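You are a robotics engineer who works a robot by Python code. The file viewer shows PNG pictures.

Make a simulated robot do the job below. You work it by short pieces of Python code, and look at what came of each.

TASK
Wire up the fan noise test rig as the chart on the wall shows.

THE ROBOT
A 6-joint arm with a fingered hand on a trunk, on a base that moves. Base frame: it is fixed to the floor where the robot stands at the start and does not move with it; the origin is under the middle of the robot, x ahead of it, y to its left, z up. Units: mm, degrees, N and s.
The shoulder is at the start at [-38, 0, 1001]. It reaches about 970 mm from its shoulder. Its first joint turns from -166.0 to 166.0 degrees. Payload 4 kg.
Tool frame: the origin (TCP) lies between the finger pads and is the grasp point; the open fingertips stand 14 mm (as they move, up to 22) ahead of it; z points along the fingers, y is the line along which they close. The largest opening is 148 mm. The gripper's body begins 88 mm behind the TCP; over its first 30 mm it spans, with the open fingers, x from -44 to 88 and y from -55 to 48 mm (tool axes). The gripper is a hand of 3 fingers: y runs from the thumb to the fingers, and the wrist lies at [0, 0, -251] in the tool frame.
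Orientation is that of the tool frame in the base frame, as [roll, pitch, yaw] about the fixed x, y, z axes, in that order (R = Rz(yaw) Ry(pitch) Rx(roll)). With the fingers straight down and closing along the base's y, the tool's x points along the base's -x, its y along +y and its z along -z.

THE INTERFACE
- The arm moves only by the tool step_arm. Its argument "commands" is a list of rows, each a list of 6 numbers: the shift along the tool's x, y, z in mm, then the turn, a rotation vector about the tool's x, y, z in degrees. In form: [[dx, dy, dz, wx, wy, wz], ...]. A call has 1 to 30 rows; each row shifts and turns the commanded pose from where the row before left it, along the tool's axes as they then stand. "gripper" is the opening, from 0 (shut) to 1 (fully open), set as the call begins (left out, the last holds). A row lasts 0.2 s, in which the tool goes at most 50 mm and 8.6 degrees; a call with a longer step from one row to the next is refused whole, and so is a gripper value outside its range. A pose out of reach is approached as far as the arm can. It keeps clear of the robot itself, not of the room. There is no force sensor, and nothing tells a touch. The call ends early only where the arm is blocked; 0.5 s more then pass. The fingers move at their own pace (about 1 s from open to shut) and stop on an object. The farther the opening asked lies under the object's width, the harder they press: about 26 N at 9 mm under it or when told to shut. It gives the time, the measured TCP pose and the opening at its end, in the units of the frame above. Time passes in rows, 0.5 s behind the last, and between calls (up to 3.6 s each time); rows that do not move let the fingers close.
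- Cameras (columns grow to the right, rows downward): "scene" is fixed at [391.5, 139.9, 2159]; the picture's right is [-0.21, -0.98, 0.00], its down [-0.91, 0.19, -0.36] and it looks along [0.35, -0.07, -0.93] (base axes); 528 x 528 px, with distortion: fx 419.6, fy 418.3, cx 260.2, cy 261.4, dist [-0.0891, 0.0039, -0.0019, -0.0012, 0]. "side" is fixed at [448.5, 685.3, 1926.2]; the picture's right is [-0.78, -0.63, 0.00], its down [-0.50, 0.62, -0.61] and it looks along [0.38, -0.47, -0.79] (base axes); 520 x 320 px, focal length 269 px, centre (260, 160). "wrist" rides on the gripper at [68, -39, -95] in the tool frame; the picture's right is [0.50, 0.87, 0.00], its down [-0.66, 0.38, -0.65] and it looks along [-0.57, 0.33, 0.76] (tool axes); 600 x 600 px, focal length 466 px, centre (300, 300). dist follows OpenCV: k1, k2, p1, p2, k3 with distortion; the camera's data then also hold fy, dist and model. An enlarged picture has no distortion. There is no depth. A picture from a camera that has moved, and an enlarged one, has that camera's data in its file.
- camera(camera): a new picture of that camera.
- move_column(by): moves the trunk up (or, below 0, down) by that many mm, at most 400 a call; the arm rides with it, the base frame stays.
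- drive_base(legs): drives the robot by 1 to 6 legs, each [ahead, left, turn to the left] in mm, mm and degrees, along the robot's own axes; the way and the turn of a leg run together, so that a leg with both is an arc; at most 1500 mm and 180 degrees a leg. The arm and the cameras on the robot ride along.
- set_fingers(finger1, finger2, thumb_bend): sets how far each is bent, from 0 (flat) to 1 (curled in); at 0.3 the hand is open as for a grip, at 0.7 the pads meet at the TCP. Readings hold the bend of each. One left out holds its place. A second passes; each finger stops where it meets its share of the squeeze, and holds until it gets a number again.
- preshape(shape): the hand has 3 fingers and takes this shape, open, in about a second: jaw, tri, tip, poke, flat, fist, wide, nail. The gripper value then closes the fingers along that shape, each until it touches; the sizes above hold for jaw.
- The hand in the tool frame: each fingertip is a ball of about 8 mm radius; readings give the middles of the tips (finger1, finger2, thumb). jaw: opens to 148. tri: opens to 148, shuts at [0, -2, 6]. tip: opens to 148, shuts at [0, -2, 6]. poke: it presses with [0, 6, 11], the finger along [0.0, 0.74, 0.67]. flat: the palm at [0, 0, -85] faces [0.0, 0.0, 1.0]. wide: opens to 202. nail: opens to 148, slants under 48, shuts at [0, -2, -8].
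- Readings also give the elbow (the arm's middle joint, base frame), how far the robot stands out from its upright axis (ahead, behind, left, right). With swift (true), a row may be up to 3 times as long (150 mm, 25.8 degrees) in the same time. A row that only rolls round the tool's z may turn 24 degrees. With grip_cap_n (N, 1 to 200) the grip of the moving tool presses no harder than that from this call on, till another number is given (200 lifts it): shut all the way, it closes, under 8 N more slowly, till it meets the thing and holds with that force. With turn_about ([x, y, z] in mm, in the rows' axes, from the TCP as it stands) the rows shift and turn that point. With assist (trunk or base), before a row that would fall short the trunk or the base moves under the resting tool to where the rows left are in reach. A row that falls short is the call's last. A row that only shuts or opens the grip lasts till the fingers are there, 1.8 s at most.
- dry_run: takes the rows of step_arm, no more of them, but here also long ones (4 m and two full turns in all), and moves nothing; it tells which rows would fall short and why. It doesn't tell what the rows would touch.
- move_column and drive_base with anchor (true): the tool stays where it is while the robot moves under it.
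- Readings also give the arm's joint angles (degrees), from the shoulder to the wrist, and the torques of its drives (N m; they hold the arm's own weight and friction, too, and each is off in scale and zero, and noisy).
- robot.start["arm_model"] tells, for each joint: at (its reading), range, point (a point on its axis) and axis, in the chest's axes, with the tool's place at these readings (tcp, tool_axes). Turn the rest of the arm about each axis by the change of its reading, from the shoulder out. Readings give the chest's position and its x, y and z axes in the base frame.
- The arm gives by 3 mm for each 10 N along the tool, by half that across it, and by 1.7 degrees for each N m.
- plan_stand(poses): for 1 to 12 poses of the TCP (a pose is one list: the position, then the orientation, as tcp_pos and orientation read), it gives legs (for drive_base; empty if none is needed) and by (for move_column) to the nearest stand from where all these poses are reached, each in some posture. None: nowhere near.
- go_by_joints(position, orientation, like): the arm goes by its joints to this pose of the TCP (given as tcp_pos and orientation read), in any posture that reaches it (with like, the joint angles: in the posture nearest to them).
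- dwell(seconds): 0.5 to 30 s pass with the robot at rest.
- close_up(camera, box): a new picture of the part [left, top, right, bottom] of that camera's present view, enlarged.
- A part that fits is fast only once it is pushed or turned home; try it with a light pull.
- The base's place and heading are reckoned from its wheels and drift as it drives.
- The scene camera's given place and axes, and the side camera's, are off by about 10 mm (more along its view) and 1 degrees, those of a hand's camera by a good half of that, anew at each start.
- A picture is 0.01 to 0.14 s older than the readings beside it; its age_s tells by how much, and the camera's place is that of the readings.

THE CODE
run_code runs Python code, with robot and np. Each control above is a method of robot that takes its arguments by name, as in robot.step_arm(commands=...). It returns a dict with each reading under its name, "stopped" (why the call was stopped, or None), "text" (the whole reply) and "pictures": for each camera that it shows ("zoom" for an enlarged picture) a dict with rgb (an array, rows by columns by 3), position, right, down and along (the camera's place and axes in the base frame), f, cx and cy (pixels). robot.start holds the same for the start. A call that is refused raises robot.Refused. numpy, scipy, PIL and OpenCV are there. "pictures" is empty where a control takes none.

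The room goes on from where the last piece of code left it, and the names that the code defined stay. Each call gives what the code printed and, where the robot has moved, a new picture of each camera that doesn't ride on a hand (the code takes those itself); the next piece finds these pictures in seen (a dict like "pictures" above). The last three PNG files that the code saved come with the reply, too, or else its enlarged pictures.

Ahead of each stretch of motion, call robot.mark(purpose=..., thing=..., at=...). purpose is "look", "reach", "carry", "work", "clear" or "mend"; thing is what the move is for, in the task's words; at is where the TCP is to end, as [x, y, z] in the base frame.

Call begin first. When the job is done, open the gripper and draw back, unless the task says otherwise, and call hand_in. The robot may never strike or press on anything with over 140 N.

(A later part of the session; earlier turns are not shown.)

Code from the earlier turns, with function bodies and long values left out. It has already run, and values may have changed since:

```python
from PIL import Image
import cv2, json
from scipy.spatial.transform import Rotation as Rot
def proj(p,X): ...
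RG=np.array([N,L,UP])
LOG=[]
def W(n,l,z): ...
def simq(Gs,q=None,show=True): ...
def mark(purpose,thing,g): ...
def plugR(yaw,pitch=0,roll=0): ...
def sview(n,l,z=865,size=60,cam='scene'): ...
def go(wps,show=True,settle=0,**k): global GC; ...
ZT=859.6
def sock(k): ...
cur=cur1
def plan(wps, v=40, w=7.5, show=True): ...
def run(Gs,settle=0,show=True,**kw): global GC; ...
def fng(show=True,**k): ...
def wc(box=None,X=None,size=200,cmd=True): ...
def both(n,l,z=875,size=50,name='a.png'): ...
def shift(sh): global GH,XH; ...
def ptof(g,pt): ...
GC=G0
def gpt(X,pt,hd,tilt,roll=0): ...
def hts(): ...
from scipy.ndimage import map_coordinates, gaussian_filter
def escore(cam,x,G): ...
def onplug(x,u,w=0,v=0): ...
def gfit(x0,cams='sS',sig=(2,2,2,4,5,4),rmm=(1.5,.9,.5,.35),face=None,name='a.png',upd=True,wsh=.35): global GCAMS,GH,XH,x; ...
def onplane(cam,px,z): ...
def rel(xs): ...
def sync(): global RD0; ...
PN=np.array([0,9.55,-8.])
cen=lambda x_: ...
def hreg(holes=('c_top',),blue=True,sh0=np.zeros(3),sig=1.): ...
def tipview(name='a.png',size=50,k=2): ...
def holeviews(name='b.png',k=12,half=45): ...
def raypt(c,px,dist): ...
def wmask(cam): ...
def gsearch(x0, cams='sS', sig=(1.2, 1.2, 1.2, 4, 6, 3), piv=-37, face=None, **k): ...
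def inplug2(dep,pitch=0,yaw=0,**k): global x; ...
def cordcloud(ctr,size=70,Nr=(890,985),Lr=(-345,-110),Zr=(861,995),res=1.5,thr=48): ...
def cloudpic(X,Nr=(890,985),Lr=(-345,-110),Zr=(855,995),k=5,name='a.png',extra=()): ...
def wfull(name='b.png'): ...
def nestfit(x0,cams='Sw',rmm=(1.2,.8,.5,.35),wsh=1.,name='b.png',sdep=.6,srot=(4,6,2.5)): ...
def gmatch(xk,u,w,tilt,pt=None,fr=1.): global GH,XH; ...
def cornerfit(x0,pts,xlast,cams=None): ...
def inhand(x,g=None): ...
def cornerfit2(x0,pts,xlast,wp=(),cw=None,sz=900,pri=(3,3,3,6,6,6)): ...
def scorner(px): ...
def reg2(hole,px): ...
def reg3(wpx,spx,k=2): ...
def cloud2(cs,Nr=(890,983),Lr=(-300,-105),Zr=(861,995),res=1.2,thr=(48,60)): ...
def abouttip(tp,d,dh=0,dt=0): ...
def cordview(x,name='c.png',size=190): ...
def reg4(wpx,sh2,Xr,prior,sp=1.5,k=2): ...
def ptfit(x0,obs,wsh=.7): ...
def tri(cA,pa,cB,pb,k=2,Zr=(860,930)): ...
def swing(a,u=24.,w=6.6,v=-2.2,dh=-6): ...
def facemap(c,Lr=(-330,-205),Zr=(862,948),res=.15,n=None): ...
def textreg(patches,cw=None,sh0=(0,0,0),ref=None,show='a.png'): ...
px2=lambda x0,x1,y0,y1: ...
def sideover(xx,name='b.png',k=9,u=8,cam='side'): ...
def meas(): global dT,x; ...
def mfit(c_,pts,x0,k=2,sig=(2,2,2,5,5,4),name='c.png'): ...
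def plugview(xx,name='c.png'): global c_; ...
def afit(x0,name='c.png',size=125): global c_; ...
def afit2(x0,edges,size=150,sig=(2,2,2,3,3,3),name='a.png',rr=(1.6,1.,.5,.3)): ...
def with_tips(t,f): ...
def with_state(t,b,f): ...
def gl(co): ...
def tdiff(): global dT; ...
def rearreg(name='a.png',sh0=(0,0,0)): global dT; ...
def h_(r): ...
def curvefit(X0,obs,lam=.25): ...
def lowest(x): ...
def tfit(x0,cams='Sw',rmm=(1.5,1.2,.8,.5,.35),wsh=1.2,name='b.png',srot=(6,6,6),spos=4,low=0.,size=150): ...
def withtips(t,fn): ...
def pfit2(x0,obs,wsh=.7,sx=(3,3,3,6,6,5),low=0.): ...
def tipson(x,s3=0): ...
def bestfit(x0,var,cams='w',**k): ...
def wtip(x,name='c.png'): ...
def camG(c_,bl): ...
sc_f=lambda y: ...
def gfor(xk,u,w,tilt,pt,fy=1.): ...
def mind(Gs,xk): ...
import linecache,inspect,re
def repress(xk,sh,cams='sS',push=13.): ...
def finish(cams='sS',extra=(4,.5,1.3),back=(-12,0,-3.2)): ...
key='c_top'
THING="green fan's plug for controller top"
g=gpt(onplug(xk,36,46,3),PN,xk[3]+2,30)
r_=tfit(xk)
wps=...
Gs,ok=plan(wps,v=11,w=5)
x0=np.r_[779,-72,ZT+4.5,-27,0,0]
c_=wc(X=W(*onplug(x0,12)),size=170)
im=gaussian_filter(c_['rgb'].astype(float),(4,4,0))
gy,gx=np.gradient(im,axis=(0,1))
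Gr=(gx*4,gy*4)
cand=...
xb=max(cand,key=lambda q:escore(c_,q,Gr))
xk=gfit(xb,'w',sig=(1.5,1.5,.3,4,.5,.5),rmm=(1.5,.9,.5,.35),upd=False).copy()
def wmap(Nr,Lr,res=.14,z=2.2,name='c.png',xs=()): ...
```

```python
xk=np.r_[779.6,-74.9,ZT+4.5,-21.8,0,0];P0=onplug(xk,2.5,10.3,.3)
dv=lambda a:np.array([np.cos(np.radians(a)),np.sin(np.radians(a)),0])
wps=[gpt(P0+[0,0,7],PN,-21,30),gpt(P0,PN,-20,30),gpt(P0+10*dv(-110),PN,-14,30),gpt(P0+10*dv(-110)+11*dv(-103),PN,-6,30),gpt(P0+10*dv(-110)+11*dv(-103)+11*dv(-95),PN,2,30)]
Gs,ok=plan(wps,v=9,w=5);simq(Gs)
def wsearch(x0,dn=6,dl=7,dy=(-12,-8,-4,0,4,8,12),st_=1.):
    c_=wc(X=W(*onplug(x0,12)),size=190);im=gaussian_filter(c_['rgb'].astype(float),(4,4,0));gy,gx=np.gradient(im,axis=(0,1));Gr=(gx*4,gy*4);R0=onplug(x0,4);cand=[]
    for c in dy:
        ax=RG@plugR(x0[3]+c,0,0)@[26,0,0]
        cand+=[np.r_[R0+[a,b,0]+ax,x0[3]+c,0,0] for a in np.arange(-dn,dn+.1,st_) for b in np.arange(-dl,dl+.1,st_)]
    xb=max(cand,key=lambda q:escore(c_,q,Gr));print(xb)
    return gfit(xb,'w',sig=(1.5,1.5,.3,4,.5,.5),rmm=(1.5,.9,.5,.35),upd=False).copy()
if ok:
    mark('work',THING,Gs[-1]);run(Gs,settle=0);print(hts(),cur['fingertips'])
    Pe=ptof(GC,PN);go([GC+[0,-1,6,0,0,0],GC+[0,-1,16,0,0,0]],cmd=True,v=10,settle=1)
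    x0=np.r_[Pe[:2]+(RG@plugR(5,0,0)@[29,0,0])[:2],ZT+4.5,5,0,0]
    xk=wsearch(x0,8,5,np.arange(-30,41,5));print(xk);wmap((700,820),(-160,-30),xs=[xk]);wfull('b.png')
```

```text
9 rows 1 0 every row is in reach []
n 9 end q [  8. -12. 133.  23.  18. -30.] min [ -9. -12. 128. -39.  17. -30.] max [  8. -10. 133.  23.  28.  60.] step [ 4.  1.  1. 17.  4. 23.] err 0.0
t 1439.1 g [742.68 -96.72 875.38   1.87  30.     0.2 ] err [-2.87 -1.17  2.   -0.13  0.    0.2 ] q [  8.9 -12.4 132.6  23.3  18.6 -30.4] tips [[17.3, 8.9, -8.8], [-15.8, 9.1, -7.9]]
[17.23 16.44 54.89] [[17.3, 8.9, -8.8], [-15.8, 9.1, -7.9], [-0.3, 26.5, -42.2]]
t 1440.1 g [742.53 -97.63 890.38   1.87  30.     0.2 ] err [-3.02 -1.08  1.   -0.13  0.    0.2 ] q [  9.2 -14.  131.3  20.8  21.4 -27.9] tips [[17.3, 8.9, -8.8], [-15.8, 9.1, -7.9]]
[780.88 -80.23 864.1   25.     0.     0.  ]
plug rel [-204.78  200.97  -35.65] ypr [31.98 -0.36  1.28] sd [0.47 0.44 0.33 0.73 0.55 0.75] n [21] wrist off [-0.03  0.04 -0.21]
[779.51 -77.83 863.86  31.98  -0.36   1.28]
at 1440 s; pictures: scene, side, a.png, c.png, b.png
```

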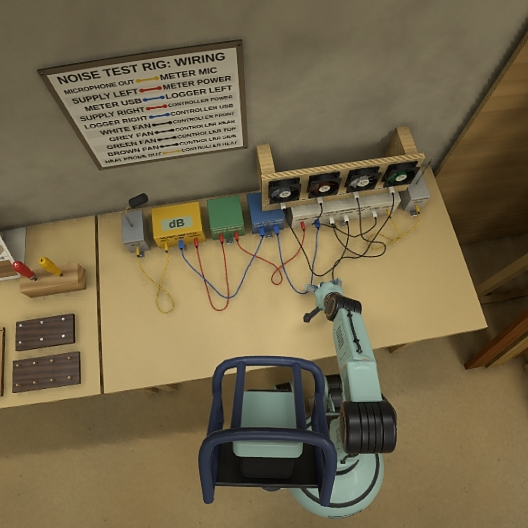

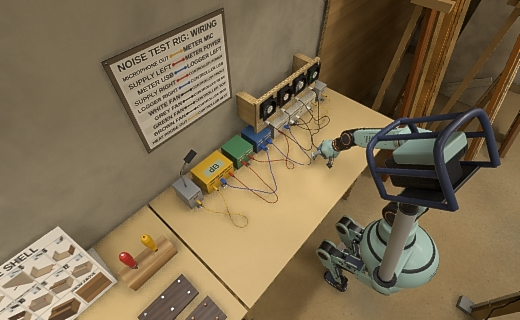

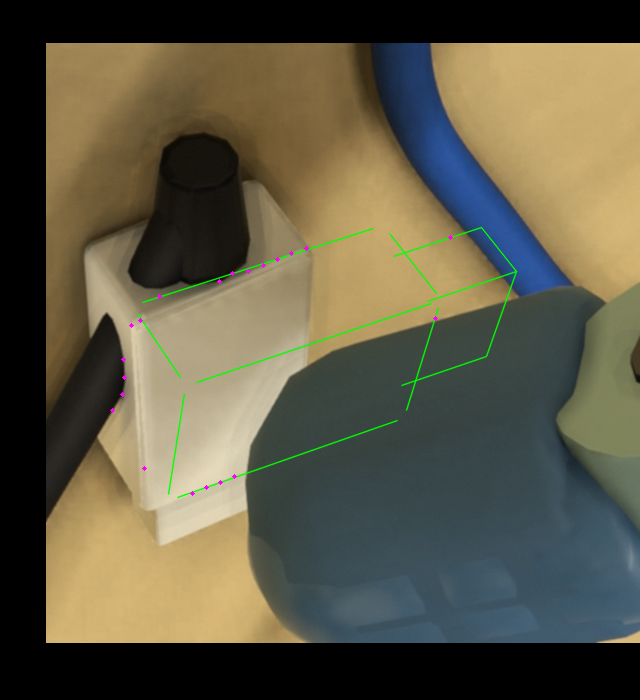

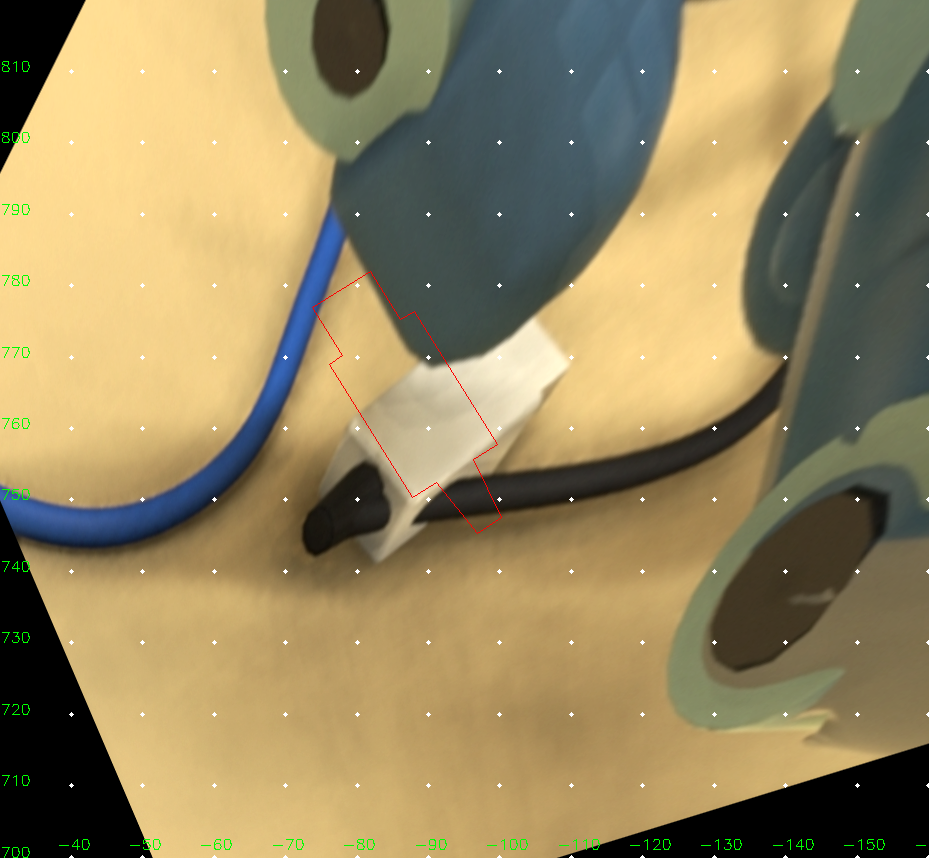

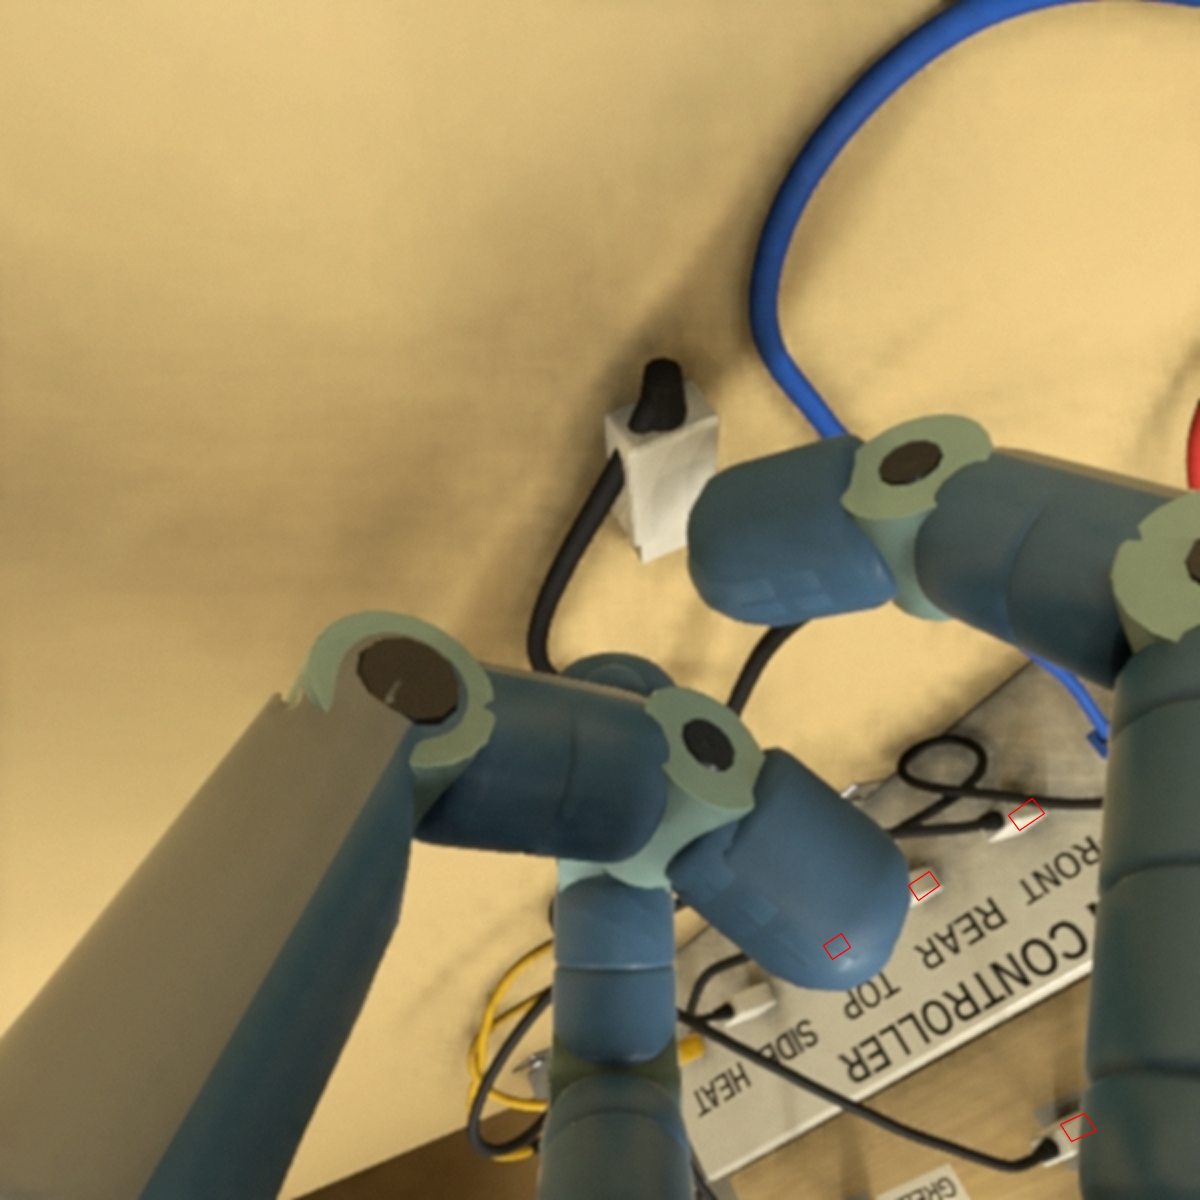

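```python
xk=wsearch(np.r_[769,-103,ZT+4.5,-47,0,0],4,4,np.arange(-9,10,3));print(xk)
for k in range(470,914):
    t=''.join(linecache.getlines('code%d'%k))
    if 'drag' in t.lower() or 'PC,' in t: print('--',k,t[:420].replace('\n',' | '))
cA=sview(835,-205,870,110);cB=sview(835,-205,870,90,'side')
def grid2(c):
    im=cv2.resize(np.clip(c['rgb']*1.15,0,255).astype(np.uint8),None,fx=2,fy=2,interpolation=cv2.INTER_CUBIC)
    for i in range(0,im.shape[1],100): cv2.line(im,(i,0),(i,12),(0,255,0),1);cv2.putText(im,str(i),(i+2,24),0,.5,(0,90,0),1)
    for j in range(0,im.shape[0],100): cv2.line(im,(0,j),(12,j),(0,255,0),1);cv2.putText(im,str(j),(14,j+5),0,.5,(0,90,0),1)
    return im
Image.fromarray(grid2(cA)).save('b.png');Image.fromarray(grid2(cB)).save('c.png')
```

```text
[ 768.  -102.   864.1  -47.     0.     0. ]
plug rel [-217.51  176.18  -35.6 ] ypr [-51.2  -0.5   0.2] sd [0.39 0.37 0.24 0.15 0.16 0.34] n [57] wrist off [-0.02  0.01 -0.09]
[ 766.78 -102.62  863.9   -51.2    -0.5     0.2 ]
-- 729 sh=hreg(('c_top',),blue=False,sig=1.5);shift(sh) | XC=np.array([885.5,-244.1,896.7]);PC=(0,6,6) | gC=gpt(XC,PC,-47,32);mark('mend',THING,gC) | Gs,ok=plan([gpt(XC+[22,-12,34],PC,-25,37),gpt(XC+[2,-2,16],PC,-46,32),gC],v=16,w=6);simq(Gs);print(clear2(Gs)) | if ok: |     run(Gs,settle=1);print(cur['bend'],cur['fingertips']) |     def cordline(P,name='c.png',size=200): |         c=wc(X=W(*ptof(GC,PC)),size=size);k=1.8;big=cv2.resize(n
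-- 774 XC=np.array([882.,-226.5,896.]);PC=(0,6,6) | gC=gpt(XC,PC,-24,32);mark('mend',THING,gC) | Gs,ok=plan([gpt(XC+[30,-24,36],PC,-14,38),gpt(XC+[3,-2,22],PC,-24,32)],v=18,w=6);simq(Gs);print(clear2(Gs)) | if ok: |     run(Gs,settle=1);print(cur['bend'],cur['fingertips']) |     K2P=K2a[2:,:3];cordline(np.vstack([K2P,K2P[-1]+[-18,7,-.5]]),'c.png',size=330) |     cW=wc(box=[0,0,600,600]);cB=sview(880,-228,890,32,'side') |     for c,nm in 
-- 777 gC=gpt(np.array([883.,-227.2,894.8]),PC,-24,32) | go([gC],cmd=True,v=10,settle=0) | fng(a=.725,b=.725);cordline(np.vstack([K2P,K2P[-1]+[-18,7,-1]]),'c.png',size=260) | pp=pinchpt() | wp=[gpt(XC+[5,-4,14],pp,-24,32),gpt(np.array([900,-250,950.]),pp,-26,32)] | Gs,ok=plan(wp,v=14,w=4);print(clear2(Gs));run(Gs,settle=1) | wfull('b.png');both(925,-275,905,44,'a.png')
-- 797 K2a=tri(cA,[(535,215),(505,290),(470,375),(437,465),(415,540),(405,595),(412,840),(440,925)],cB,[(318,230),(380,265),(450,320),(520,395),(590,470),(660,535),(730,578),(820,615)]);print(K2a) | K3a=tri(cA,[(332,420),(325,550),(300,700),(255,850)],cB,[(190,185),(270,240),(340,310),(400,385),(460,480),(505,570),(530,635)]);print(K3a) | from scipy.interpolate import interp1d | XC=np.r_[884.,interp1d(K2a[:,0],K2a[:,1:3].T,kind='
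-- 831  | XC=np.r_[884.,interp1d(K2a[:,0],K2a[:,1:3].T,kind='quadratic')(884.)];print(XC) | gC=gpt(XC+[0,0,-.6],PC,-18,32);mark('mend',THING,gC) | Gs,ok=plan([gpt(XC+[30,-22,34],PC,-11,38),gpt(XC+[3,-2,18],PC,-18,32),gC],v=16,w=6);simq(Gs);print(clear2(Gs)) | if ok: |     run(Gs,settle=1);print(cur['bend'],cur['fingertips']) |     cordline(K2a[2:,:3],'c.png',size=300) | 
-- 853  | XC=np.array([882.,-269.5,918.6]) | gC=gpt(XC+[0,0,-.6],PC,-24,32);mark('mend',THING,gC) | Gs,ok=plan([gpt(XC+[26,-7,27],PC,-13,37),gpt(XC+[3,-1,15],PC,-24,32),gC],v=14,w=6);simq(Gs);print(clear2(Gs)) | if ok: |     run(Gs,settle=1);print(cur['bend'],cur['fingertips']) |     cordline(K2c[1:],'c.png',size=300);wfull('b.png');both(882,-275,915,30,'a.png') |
at 1440 s; pictures: a.png, b.png, c.png
```

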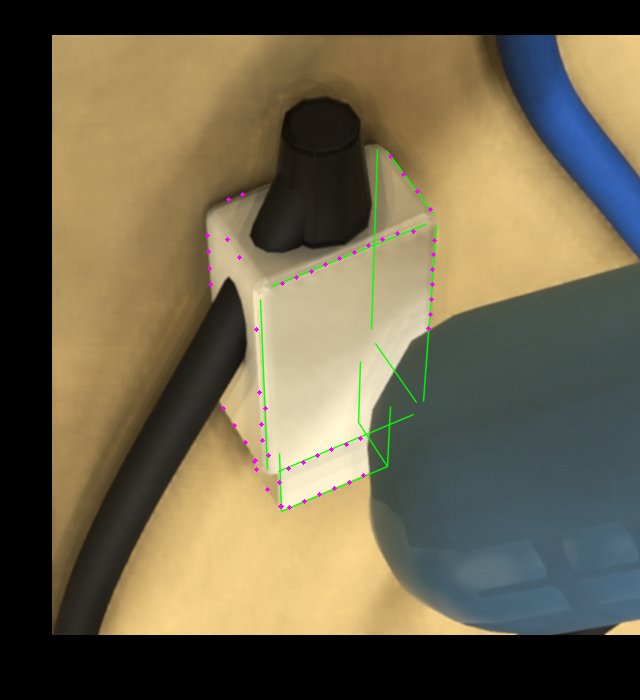

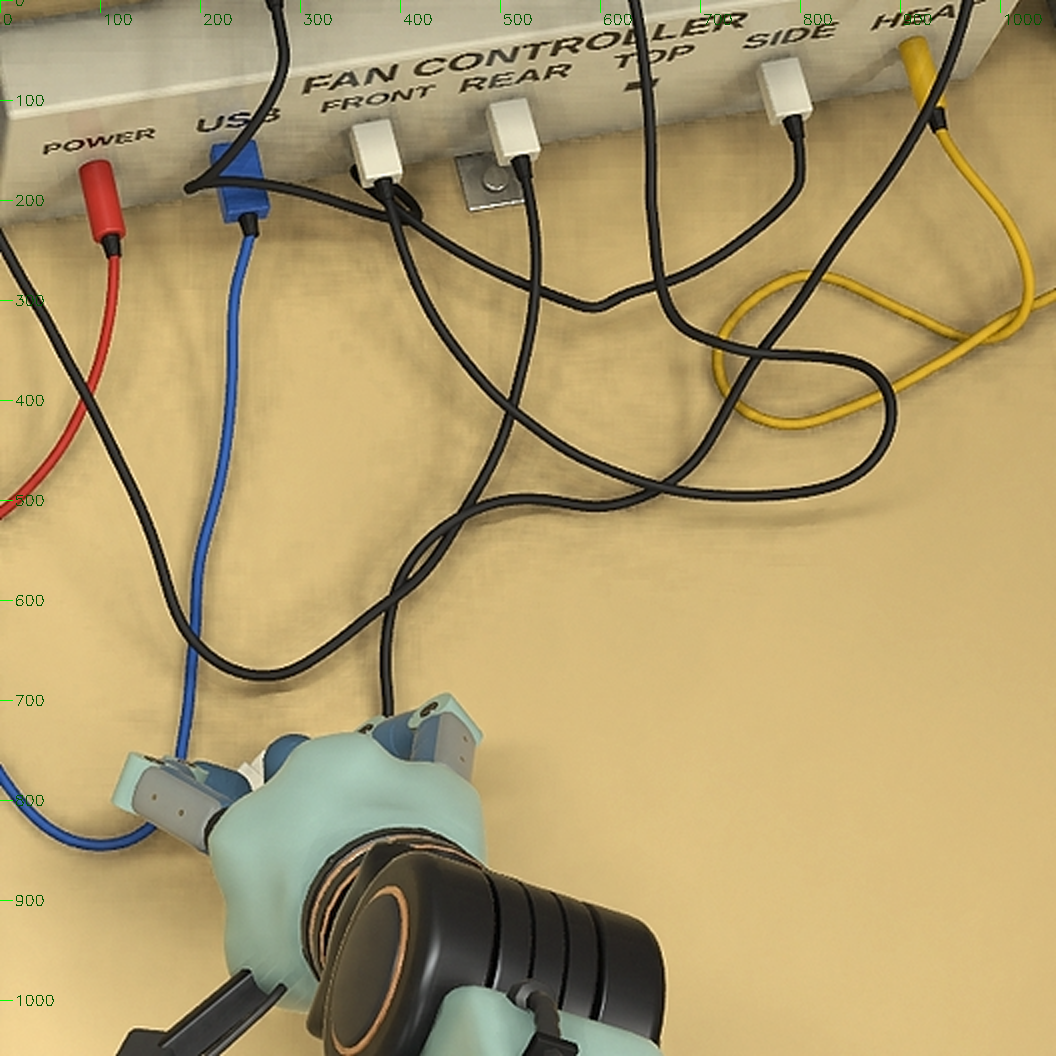

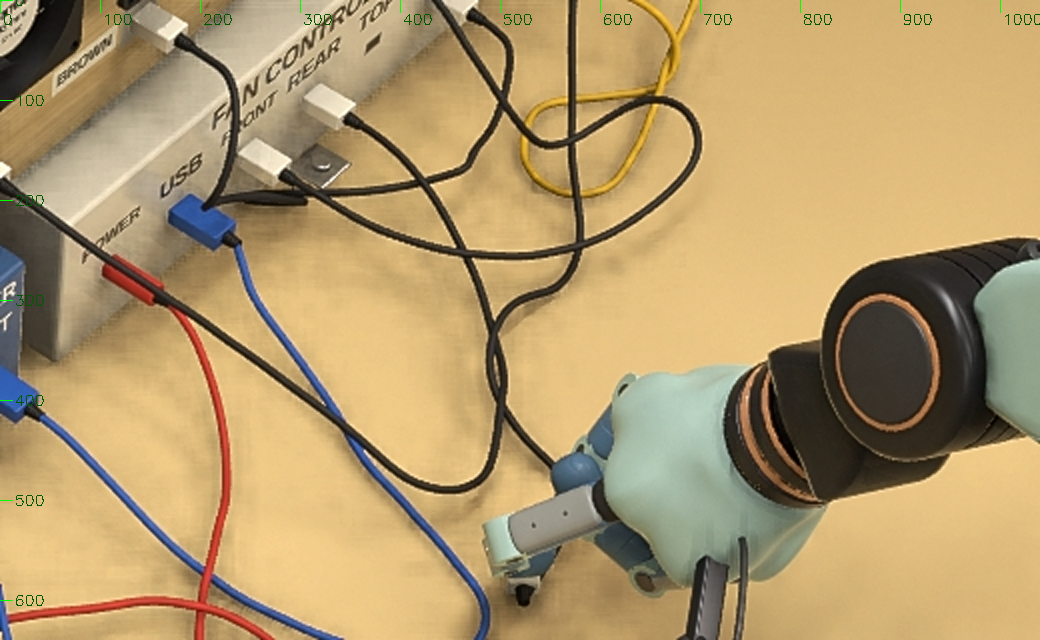

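```python
print(tri(cA,[(385,700),(387,620),(405,565),(435,535),(470,510),(520,499),(600,506),(650,492),(700,450),(745,380),(800,295),(850,225)],cB,[(555,467),(510,420),(492,370),(495,335),(515,302),(555,287),(577,255),(577,200),(573,100),(573,20)],Zr=(858,960)))
xk=np.r_[766.8,-102.6,ZT+4.5,-51.2,0,0];P0=onplug(xk,3.5,9.2,.5)
wps=[gpt(P0+[-2,-3,15],PN,-42,30),gpt(P0+[0,0,6],PN,-48,30),gpt(P0,PN,-49,30),gpt(P0+12*dv(-160),PN,-46,30),gpt(P0+24*dv(-160),PN,-42,30),gpt(P0+24*dv(-160)+12*dv(-152),PN,-38,30)]
Gs,ok=plan(wps,v=10,w=6);simq(Gs)
if ok:
    mark('work',THING,Gs[-1]);run(Gs,settle=0);print(hts(),cur['fingertips'])
    Pe=ptof(GC,PN);go([GC+[0,0,6,0,0,0],GC+[12,-9,22,0,0,0]],cmd=True,v=10,settle=1)
    x0=np.r_[Pe[:2]+(RG@plugR(-35,0,0)@[26,0,0])[:2],ZT+4.5,-35,0,0]
    xk=wsearch(x0,7,7,np.arange(-30,41,5));print(xk);wmap((670,800),(-160,-30),xs=[xk]);both(740,-95,865,65,'b.png')
```

```text
[[ 783.7 -144.6  865.5    0.3    4.5]
 [ 810.3 -150.5  871.2    0.1    4.5]
 [ 826.  -159.   880.8    0.2    5.8]
 [ 813.8 -156.4  942.5    0.1   68.5]
 [ 839.  -183.5  889.8    0.    28.2]
 [ 844.  -204.5  878.8    0.1   25.2]
 [ 841.4 -235.1  865.8    0.    40. ]
 [ 843.9 -254.   864.8    0.    13. ]
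 [ 855.6 -274.5  867.5    0.1    6.2]
 [ 873.5 -291.9  882.2    0.1    6.8]
 [ 891.9 -310.1  907.8    0.2    7.2]
 [ 907.5 -327.4  925.8    0.2    7. ]]
15 rows 1 0 every row is in reach []
n 15 end q [ -9. -12. 133. -46.  33.  83.] min [-13. -14. 124. -47.  19. -18.] max [  7.  -5. 133.  14.  42.  95.] step [ 3.  2.  3. 14.  4. 21.] err 0.0
t 1443.6 g [714.51 -95.16 873.49 -38.33  30.2   -0.  ] err [-1.53 -0.78  1.21 -0.33  0.2  -0.  ] q [ -9.2 -12.7 133.3 -46.3  33.3  83.4] tips [[17.3, 8.9, -8.8], [-15.8, 9.1, -7.9]]
[15.28 14.61 52.87] [[17.3, 8.9, -8.8], [-15.8, 9.1, -7.9], [-0.1, 27.1, -41.7]]
t 1445.0 g [ 725.94 -103.06  894.69  -38.33   30.2    -0.  ] err [-2.09  0.33  0.41 -0.33  0.2  -0.  ] q [ -7.2 -13.4 129.7 -41.1  35.2  75.8] tips [[17.3, 8.9, -8.8], [-15.8, 9.1, -7.9]]
[ 749.55 -105.21  864.1   -15.      0.      0.  ]
plug rel [-234.15  171.73  -35.82] ypr [-18.4   -0.52  -0.52] sd [0.35 0.38 0.4  0.24 0.22 0.28] n [85] wrist off [ 0.04 -0.05 -0.45]
[ 750.14 -107.07  863.69  -18.4    -0.52   -0.52]
at 1445 s; pictures: scene, side, a.png, c.png, b.png
```

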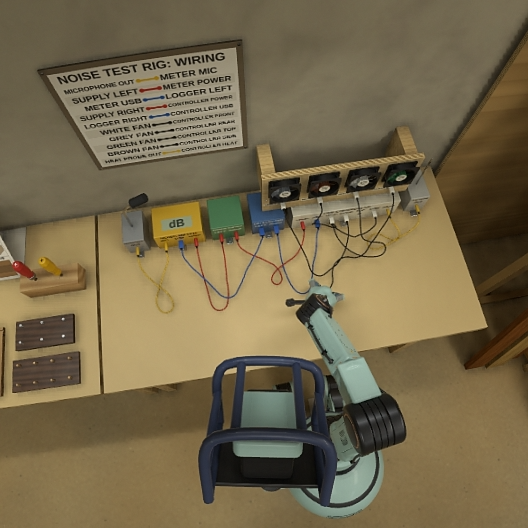

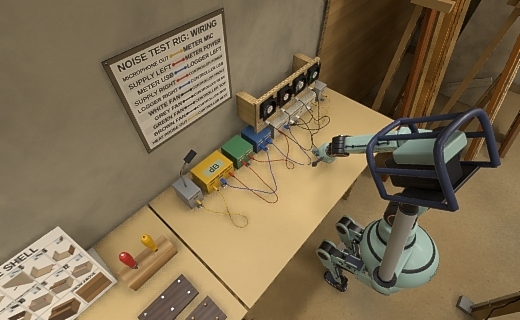

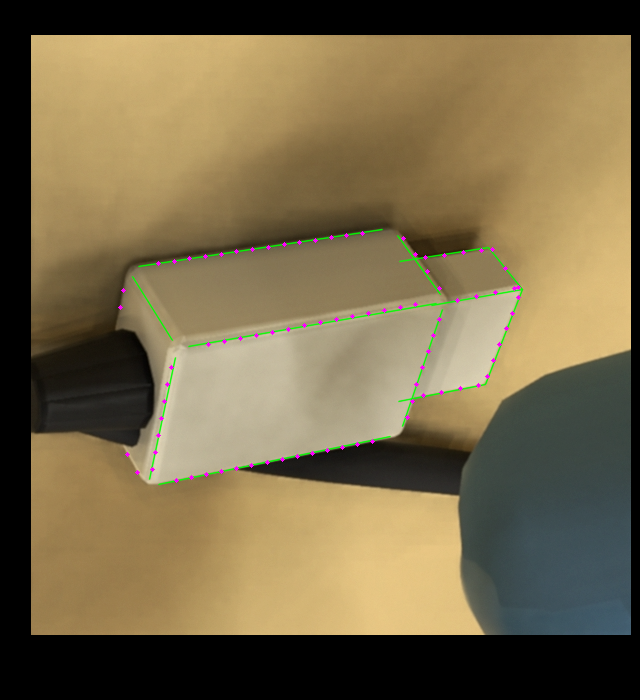

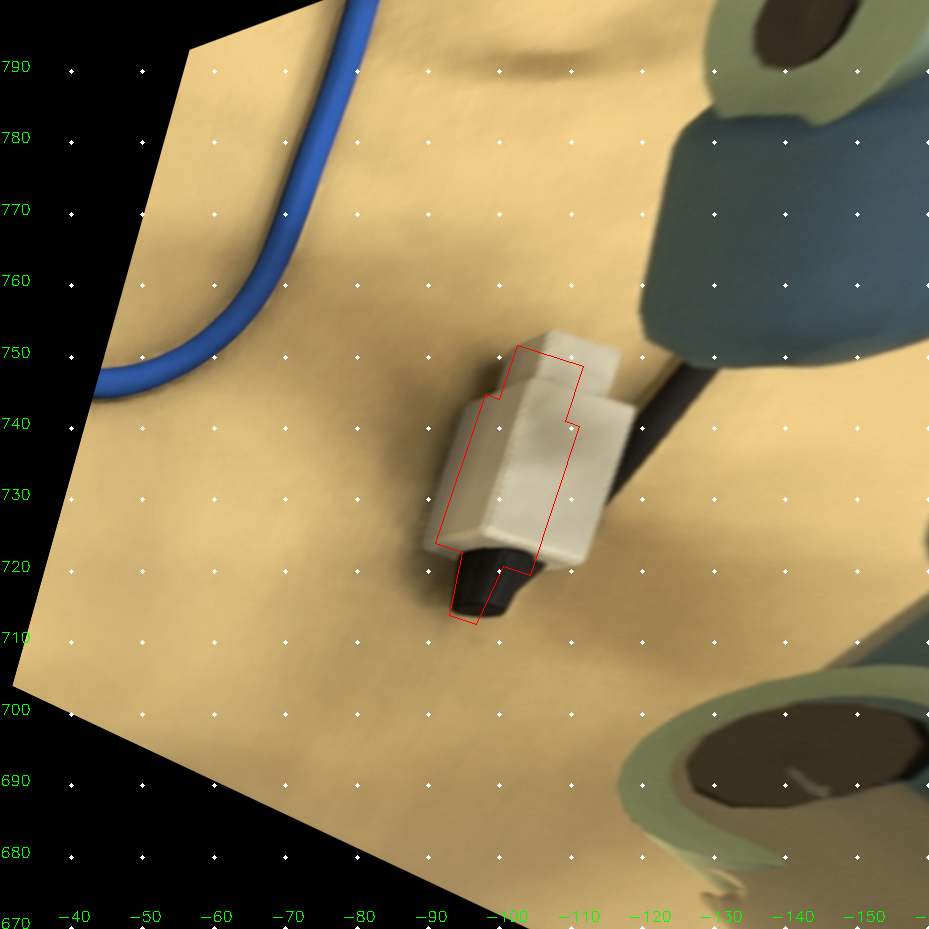

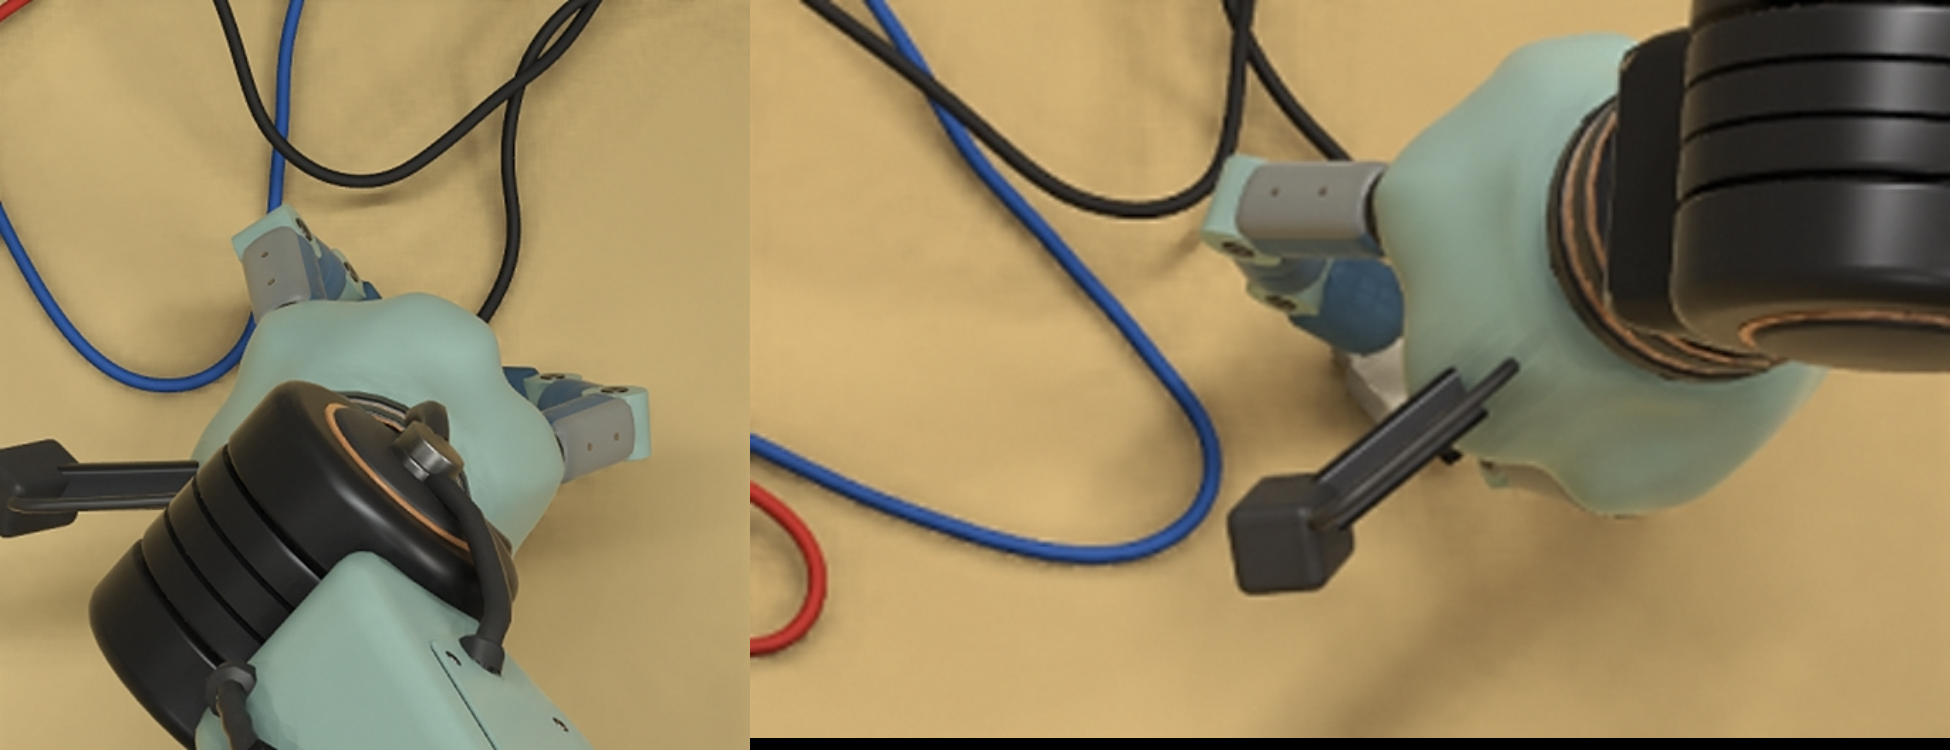

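```python
xk=np.r_[750.1,-107.1,ZT+4.5,-18.4,0,0];Bp=onplug(xk,-9,0)
wps=[swing(0,38,21,4,-4)[0],swing(0,39,7.0,4.5,2)[0],swing(1,32,6.8,2,2)[0],swing(13,29.5,6.8,2,2)[0],swing(25,26.5,6.8,1.5,3)[0]]+[swing(a,24,6.8,1.,dh=2)[0] for a in (37,49,61,73)]
Gs,ok=plan(wps,v=11,w=5);simq(Gs)
if ok:
    mark('work',THING,Gs[-1]);run(Gs,settle=0);print(cur['bend'],cur['fingertips'],hts())
    xs=swing(63)[1];go([GC+[0,0,9,0,0,0],gpt(onplug(xs,12,26),PN,xs[3]-2,30)],cmd=True,v=10,w=5,settle=1)
    xk=wsearch(xs,7,7,np.arange(-30,16,5));print(xk,hts());wmap((670,800),(-150,-20),xs=[xk]);both(730,-85,865,65,'b.png')
```

```text
22 rows 1 0 every row is in reach []
n 22 end q [  20.   -3.  123.   46.   50. -107.] min [  -6.  -13.  123.  -40.   16. -107.] max [ 20.  -3. 132.  49.  50.  72.] step [ 2.  1.  2. 13.  4. 18.] err 0.0
t 1449.9 g [727.75 -70.   871.78  56.57  30.     0.2 ] err [-2.67 -1.21  1.9  -0.03 -0.    0.2 ] q [  20.6   -3.5  123.2   46.1   50.6 -107.5] tips [[17.3, 8.9, -8.8], [-15.8, 9.1, -7.9]]
[0.69, 0.7, 1.0] [[17.3, 8.9, -8.8], [-15.8, 9.1, -7.9], [-0.1, 27.1, -41.7]] [13.63 12.84 51.16]
t 1451.8 g [725.26 -81.28 890.78  42.57  30.1    0.1 ] err [-1.48 -0.03  1.71 -0.03  0.1   0.1 ] q [ 21.3  -9.1 126.5  46.6  45.7 -95. ] tips [[17.3, 8.9, -8.8], [-15.8, 9.1, -7.9]]
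[738.51 -59.24 864.1   59.6    0.     0.  ]
plug rel [-245.83  220.5   -34.3 ] ypr [61.48  4.6   0.56] sd [0.43 0.36 0.28 0.66 0.65 0.47] n [30] wrist off [ 0.02  0.04 -0.14]
[738.46 -58.3  865.21  61.48   4.6    0.56] [32.61 31.87 70.17]
at 1452 s; pictures: scene, side, a.png, c.png, b.png
```

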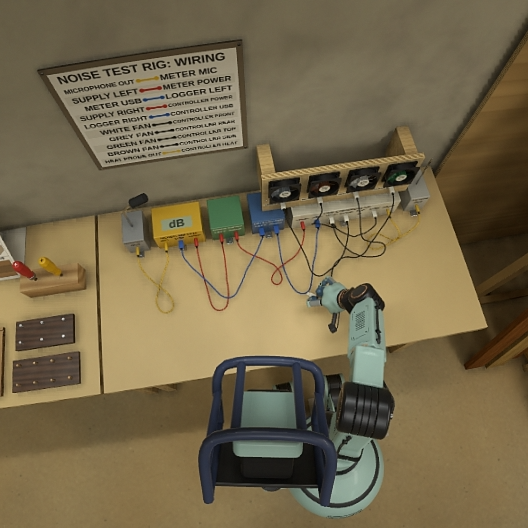

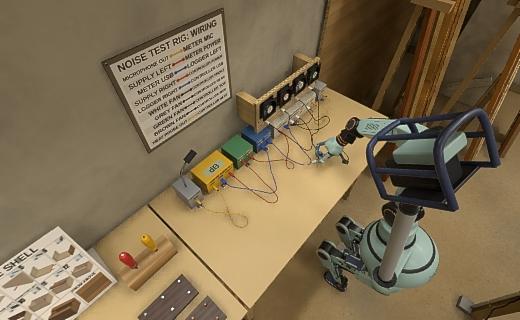

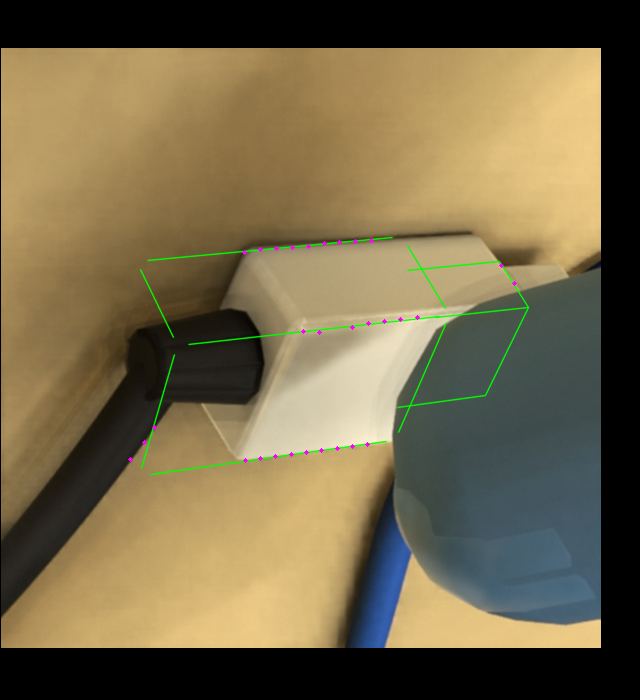

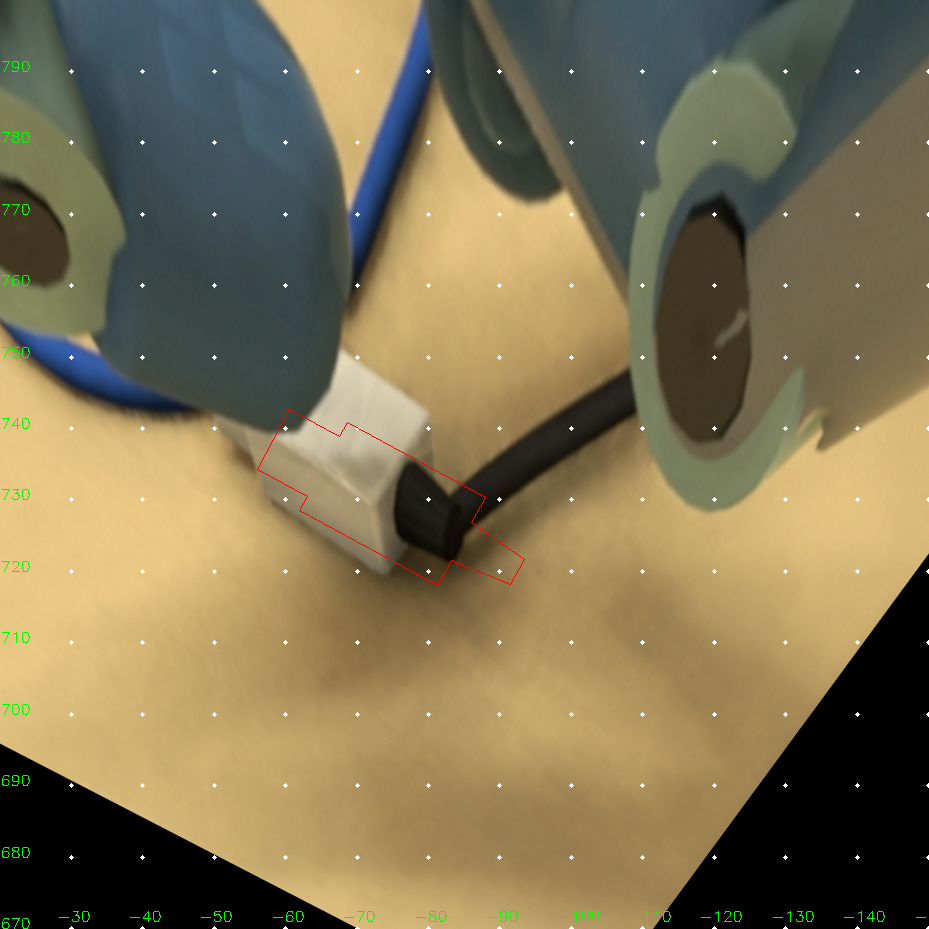

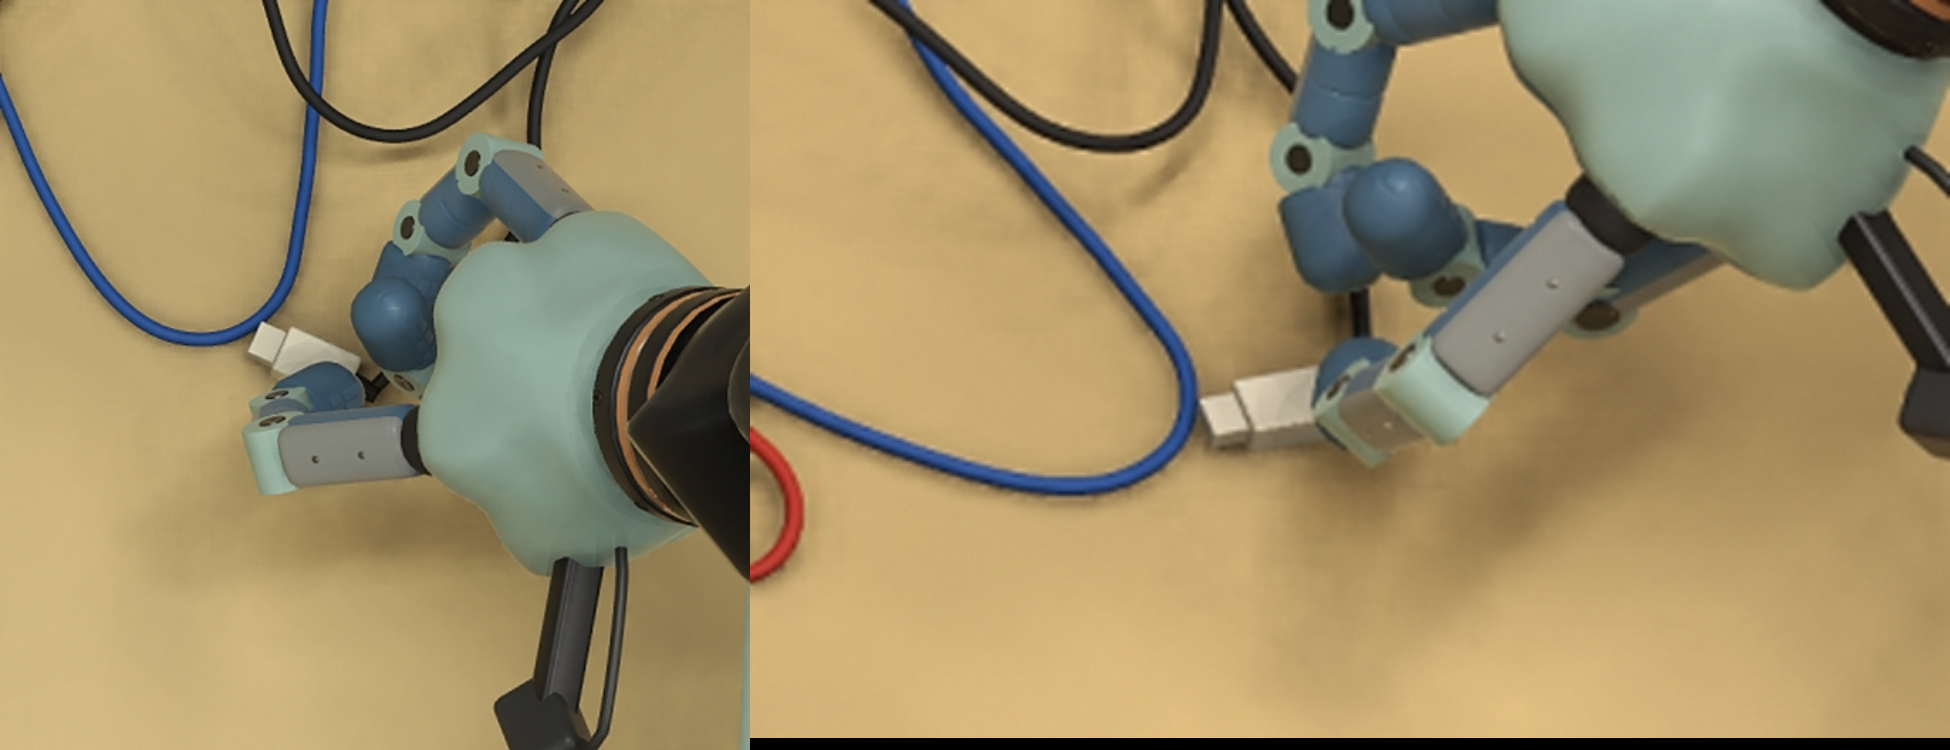

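```python
def hts_(l):
    R_=Rot.from_euler('xyz',l['orientation'],degrees=True).as_matrix();return (np.array(l['fingertips'])@R_.T+l['tcp_pos'])[:2,2]-ZT
pv=None
for l in LOG:
    if 'fingertips' not in l: continue
    f_=np.array(l['fingertips'])
    if pv is not None and l['time']>750 and 20<f_[0,0]-f_[1,0]<30.5 and f_[0,2]<-4 and hts_(l).max()<18 and np.array(pv['fingertips'])[0,0]-np.array(pv['fingertips'])[1,0]>31: print(l['time'],hts_(pv).round(1),hts_(l).round(1),round(f_[0,0]-f_[1,0],1))
    pv=l
x0=np.r_[onplug(xk,39)[:2],ZT+4.5,58,0,0];xk=wsearch(x0,3,3,np.arange(-6,7,3),.75)
xt,sh=tfit(xk,'sSw',srot=(3,.5,.5),name='b.png');print(xk,xt)
xw=afit2(xk,('lD','RD','Rr','rU','FU','Fl'),size=120,sig=(2,2,.5,3,1,1),name='c.png',rr=(1.2,.6,.3));print(xw-xk)
if np.abs(xw[:2]-xk[:2]).max()<1.5 and abs(xw[3]-xk[3])<3:
    xk=np.r_[(xk[:2]+xw[:2])/2,ZT+4.5,(xk[3]+xw[3])/2,0,0]
    gP=gpt(onplug(xk,6.6,7.0,-.3),PN,xk[3]-2,30);mark('reach',THING,gP)
    go([gpt(onplug(xk,7.5,14),PN,xk[3]-2,30),gP],cmd=True,v=8,w=5,settle=1)
    x=gfit(xk,'w',sig=(2,2,.3,5,.5,.5),upd=False);print(x-xk,rel(x),hts(),cur['bend'],tipson(x))
```

```text
778.0 [13.1 12.2] [12.1 12. ] 25.6
792.9 [12.5 13.4] [12.5 12.2] 28.6
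875.0 [11.6 11.1] [10.9 10.3] 27.2
919.0 [11.9 11.4] [10.2 10.6] 27.8
967.7 [10.9 12.3] [10.2 12.2] 26.2
1004.6 [13.3 12.1] [12.2 11.7] 28.4
1046.4 [10.  10.7] [10.7 10.6] 27.2
1086.3 [10.4 10.4] [ 9.9 11.1] 28.0
1132.6 [11.1 11.2] [11.4 10.8] 28.5
1176.2 [10.4 10.6] [10.4 11.5] 27.9
1210.4 [10.5 10.3] [10.4 10.9] 30.1
1217.6 [9.8 9.6] [10.2 10. ] 27.6
1260.0 [11.4 11.3] [10.4  9.5] 27.3
1297.6 [12.7 12.4] [11.9 12.4] 26.8
[747.97 -49.73 864.1   52.     0.     0.  ]
plug rel [-235.53  229.33  -36.1 ] ypr [52.55 -1.18 -2.86] sd [0.45 0.37 0.58 0.46 0.44 0.54] n [34] wrist off [ 0.04  0.01 -0.8 ]
plug [749.25 -49.01 863.88  53.97  -0.4   -2.91] hand shift [0.68 0.23 1.18]
[748.76 -49.47 863.41  52.55  -1.18  -2.86] [749.25 -49.01 863.88  53.97  -0.4   -2.91]
{'lD': 24, 'Rr': 7, 'rU': 13, 'Fl': 2} sd [0.29 0.17 0.26 0.61 0.62 0.81] rms 0.083
[-0.17  0.2  -0.86  0.65 -0.29  0.58]
t 1453.3 g [730.32 -70.23 870.28  50.97  30.1    0.1 ] err [-3.34 -0.64  0.21  0.09  0.1   0.1 ] q [  19.9   -4.7  124.6   47.2   47.2 -103.1] tips [[17.3, 8.9, -8.8], [-15.8, 9.1, -7.9]]
plug rel [-237.2   230.31  -35.48] ypr [54.97 -0.12  0.1 ] sd [0.49 0.38 0.25 0.6  0.34 0.4 ] n [19] wrist off [-0.03  0.02 -0.06]
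[-1.58  0.87 -0.07  2.09 -0.12  0.1 ] [[7.1, 16.1, 7.4], [5.3, -17.0, 6.7]] [12.11 11.37 49.67] [0.69, 0.7, 1.0] [[7.1, 16.1, 7.4], [5.3, -17.0, 6.7]]
at 1453 s; pictures: scene, side, b.png, c.png, a.png
```

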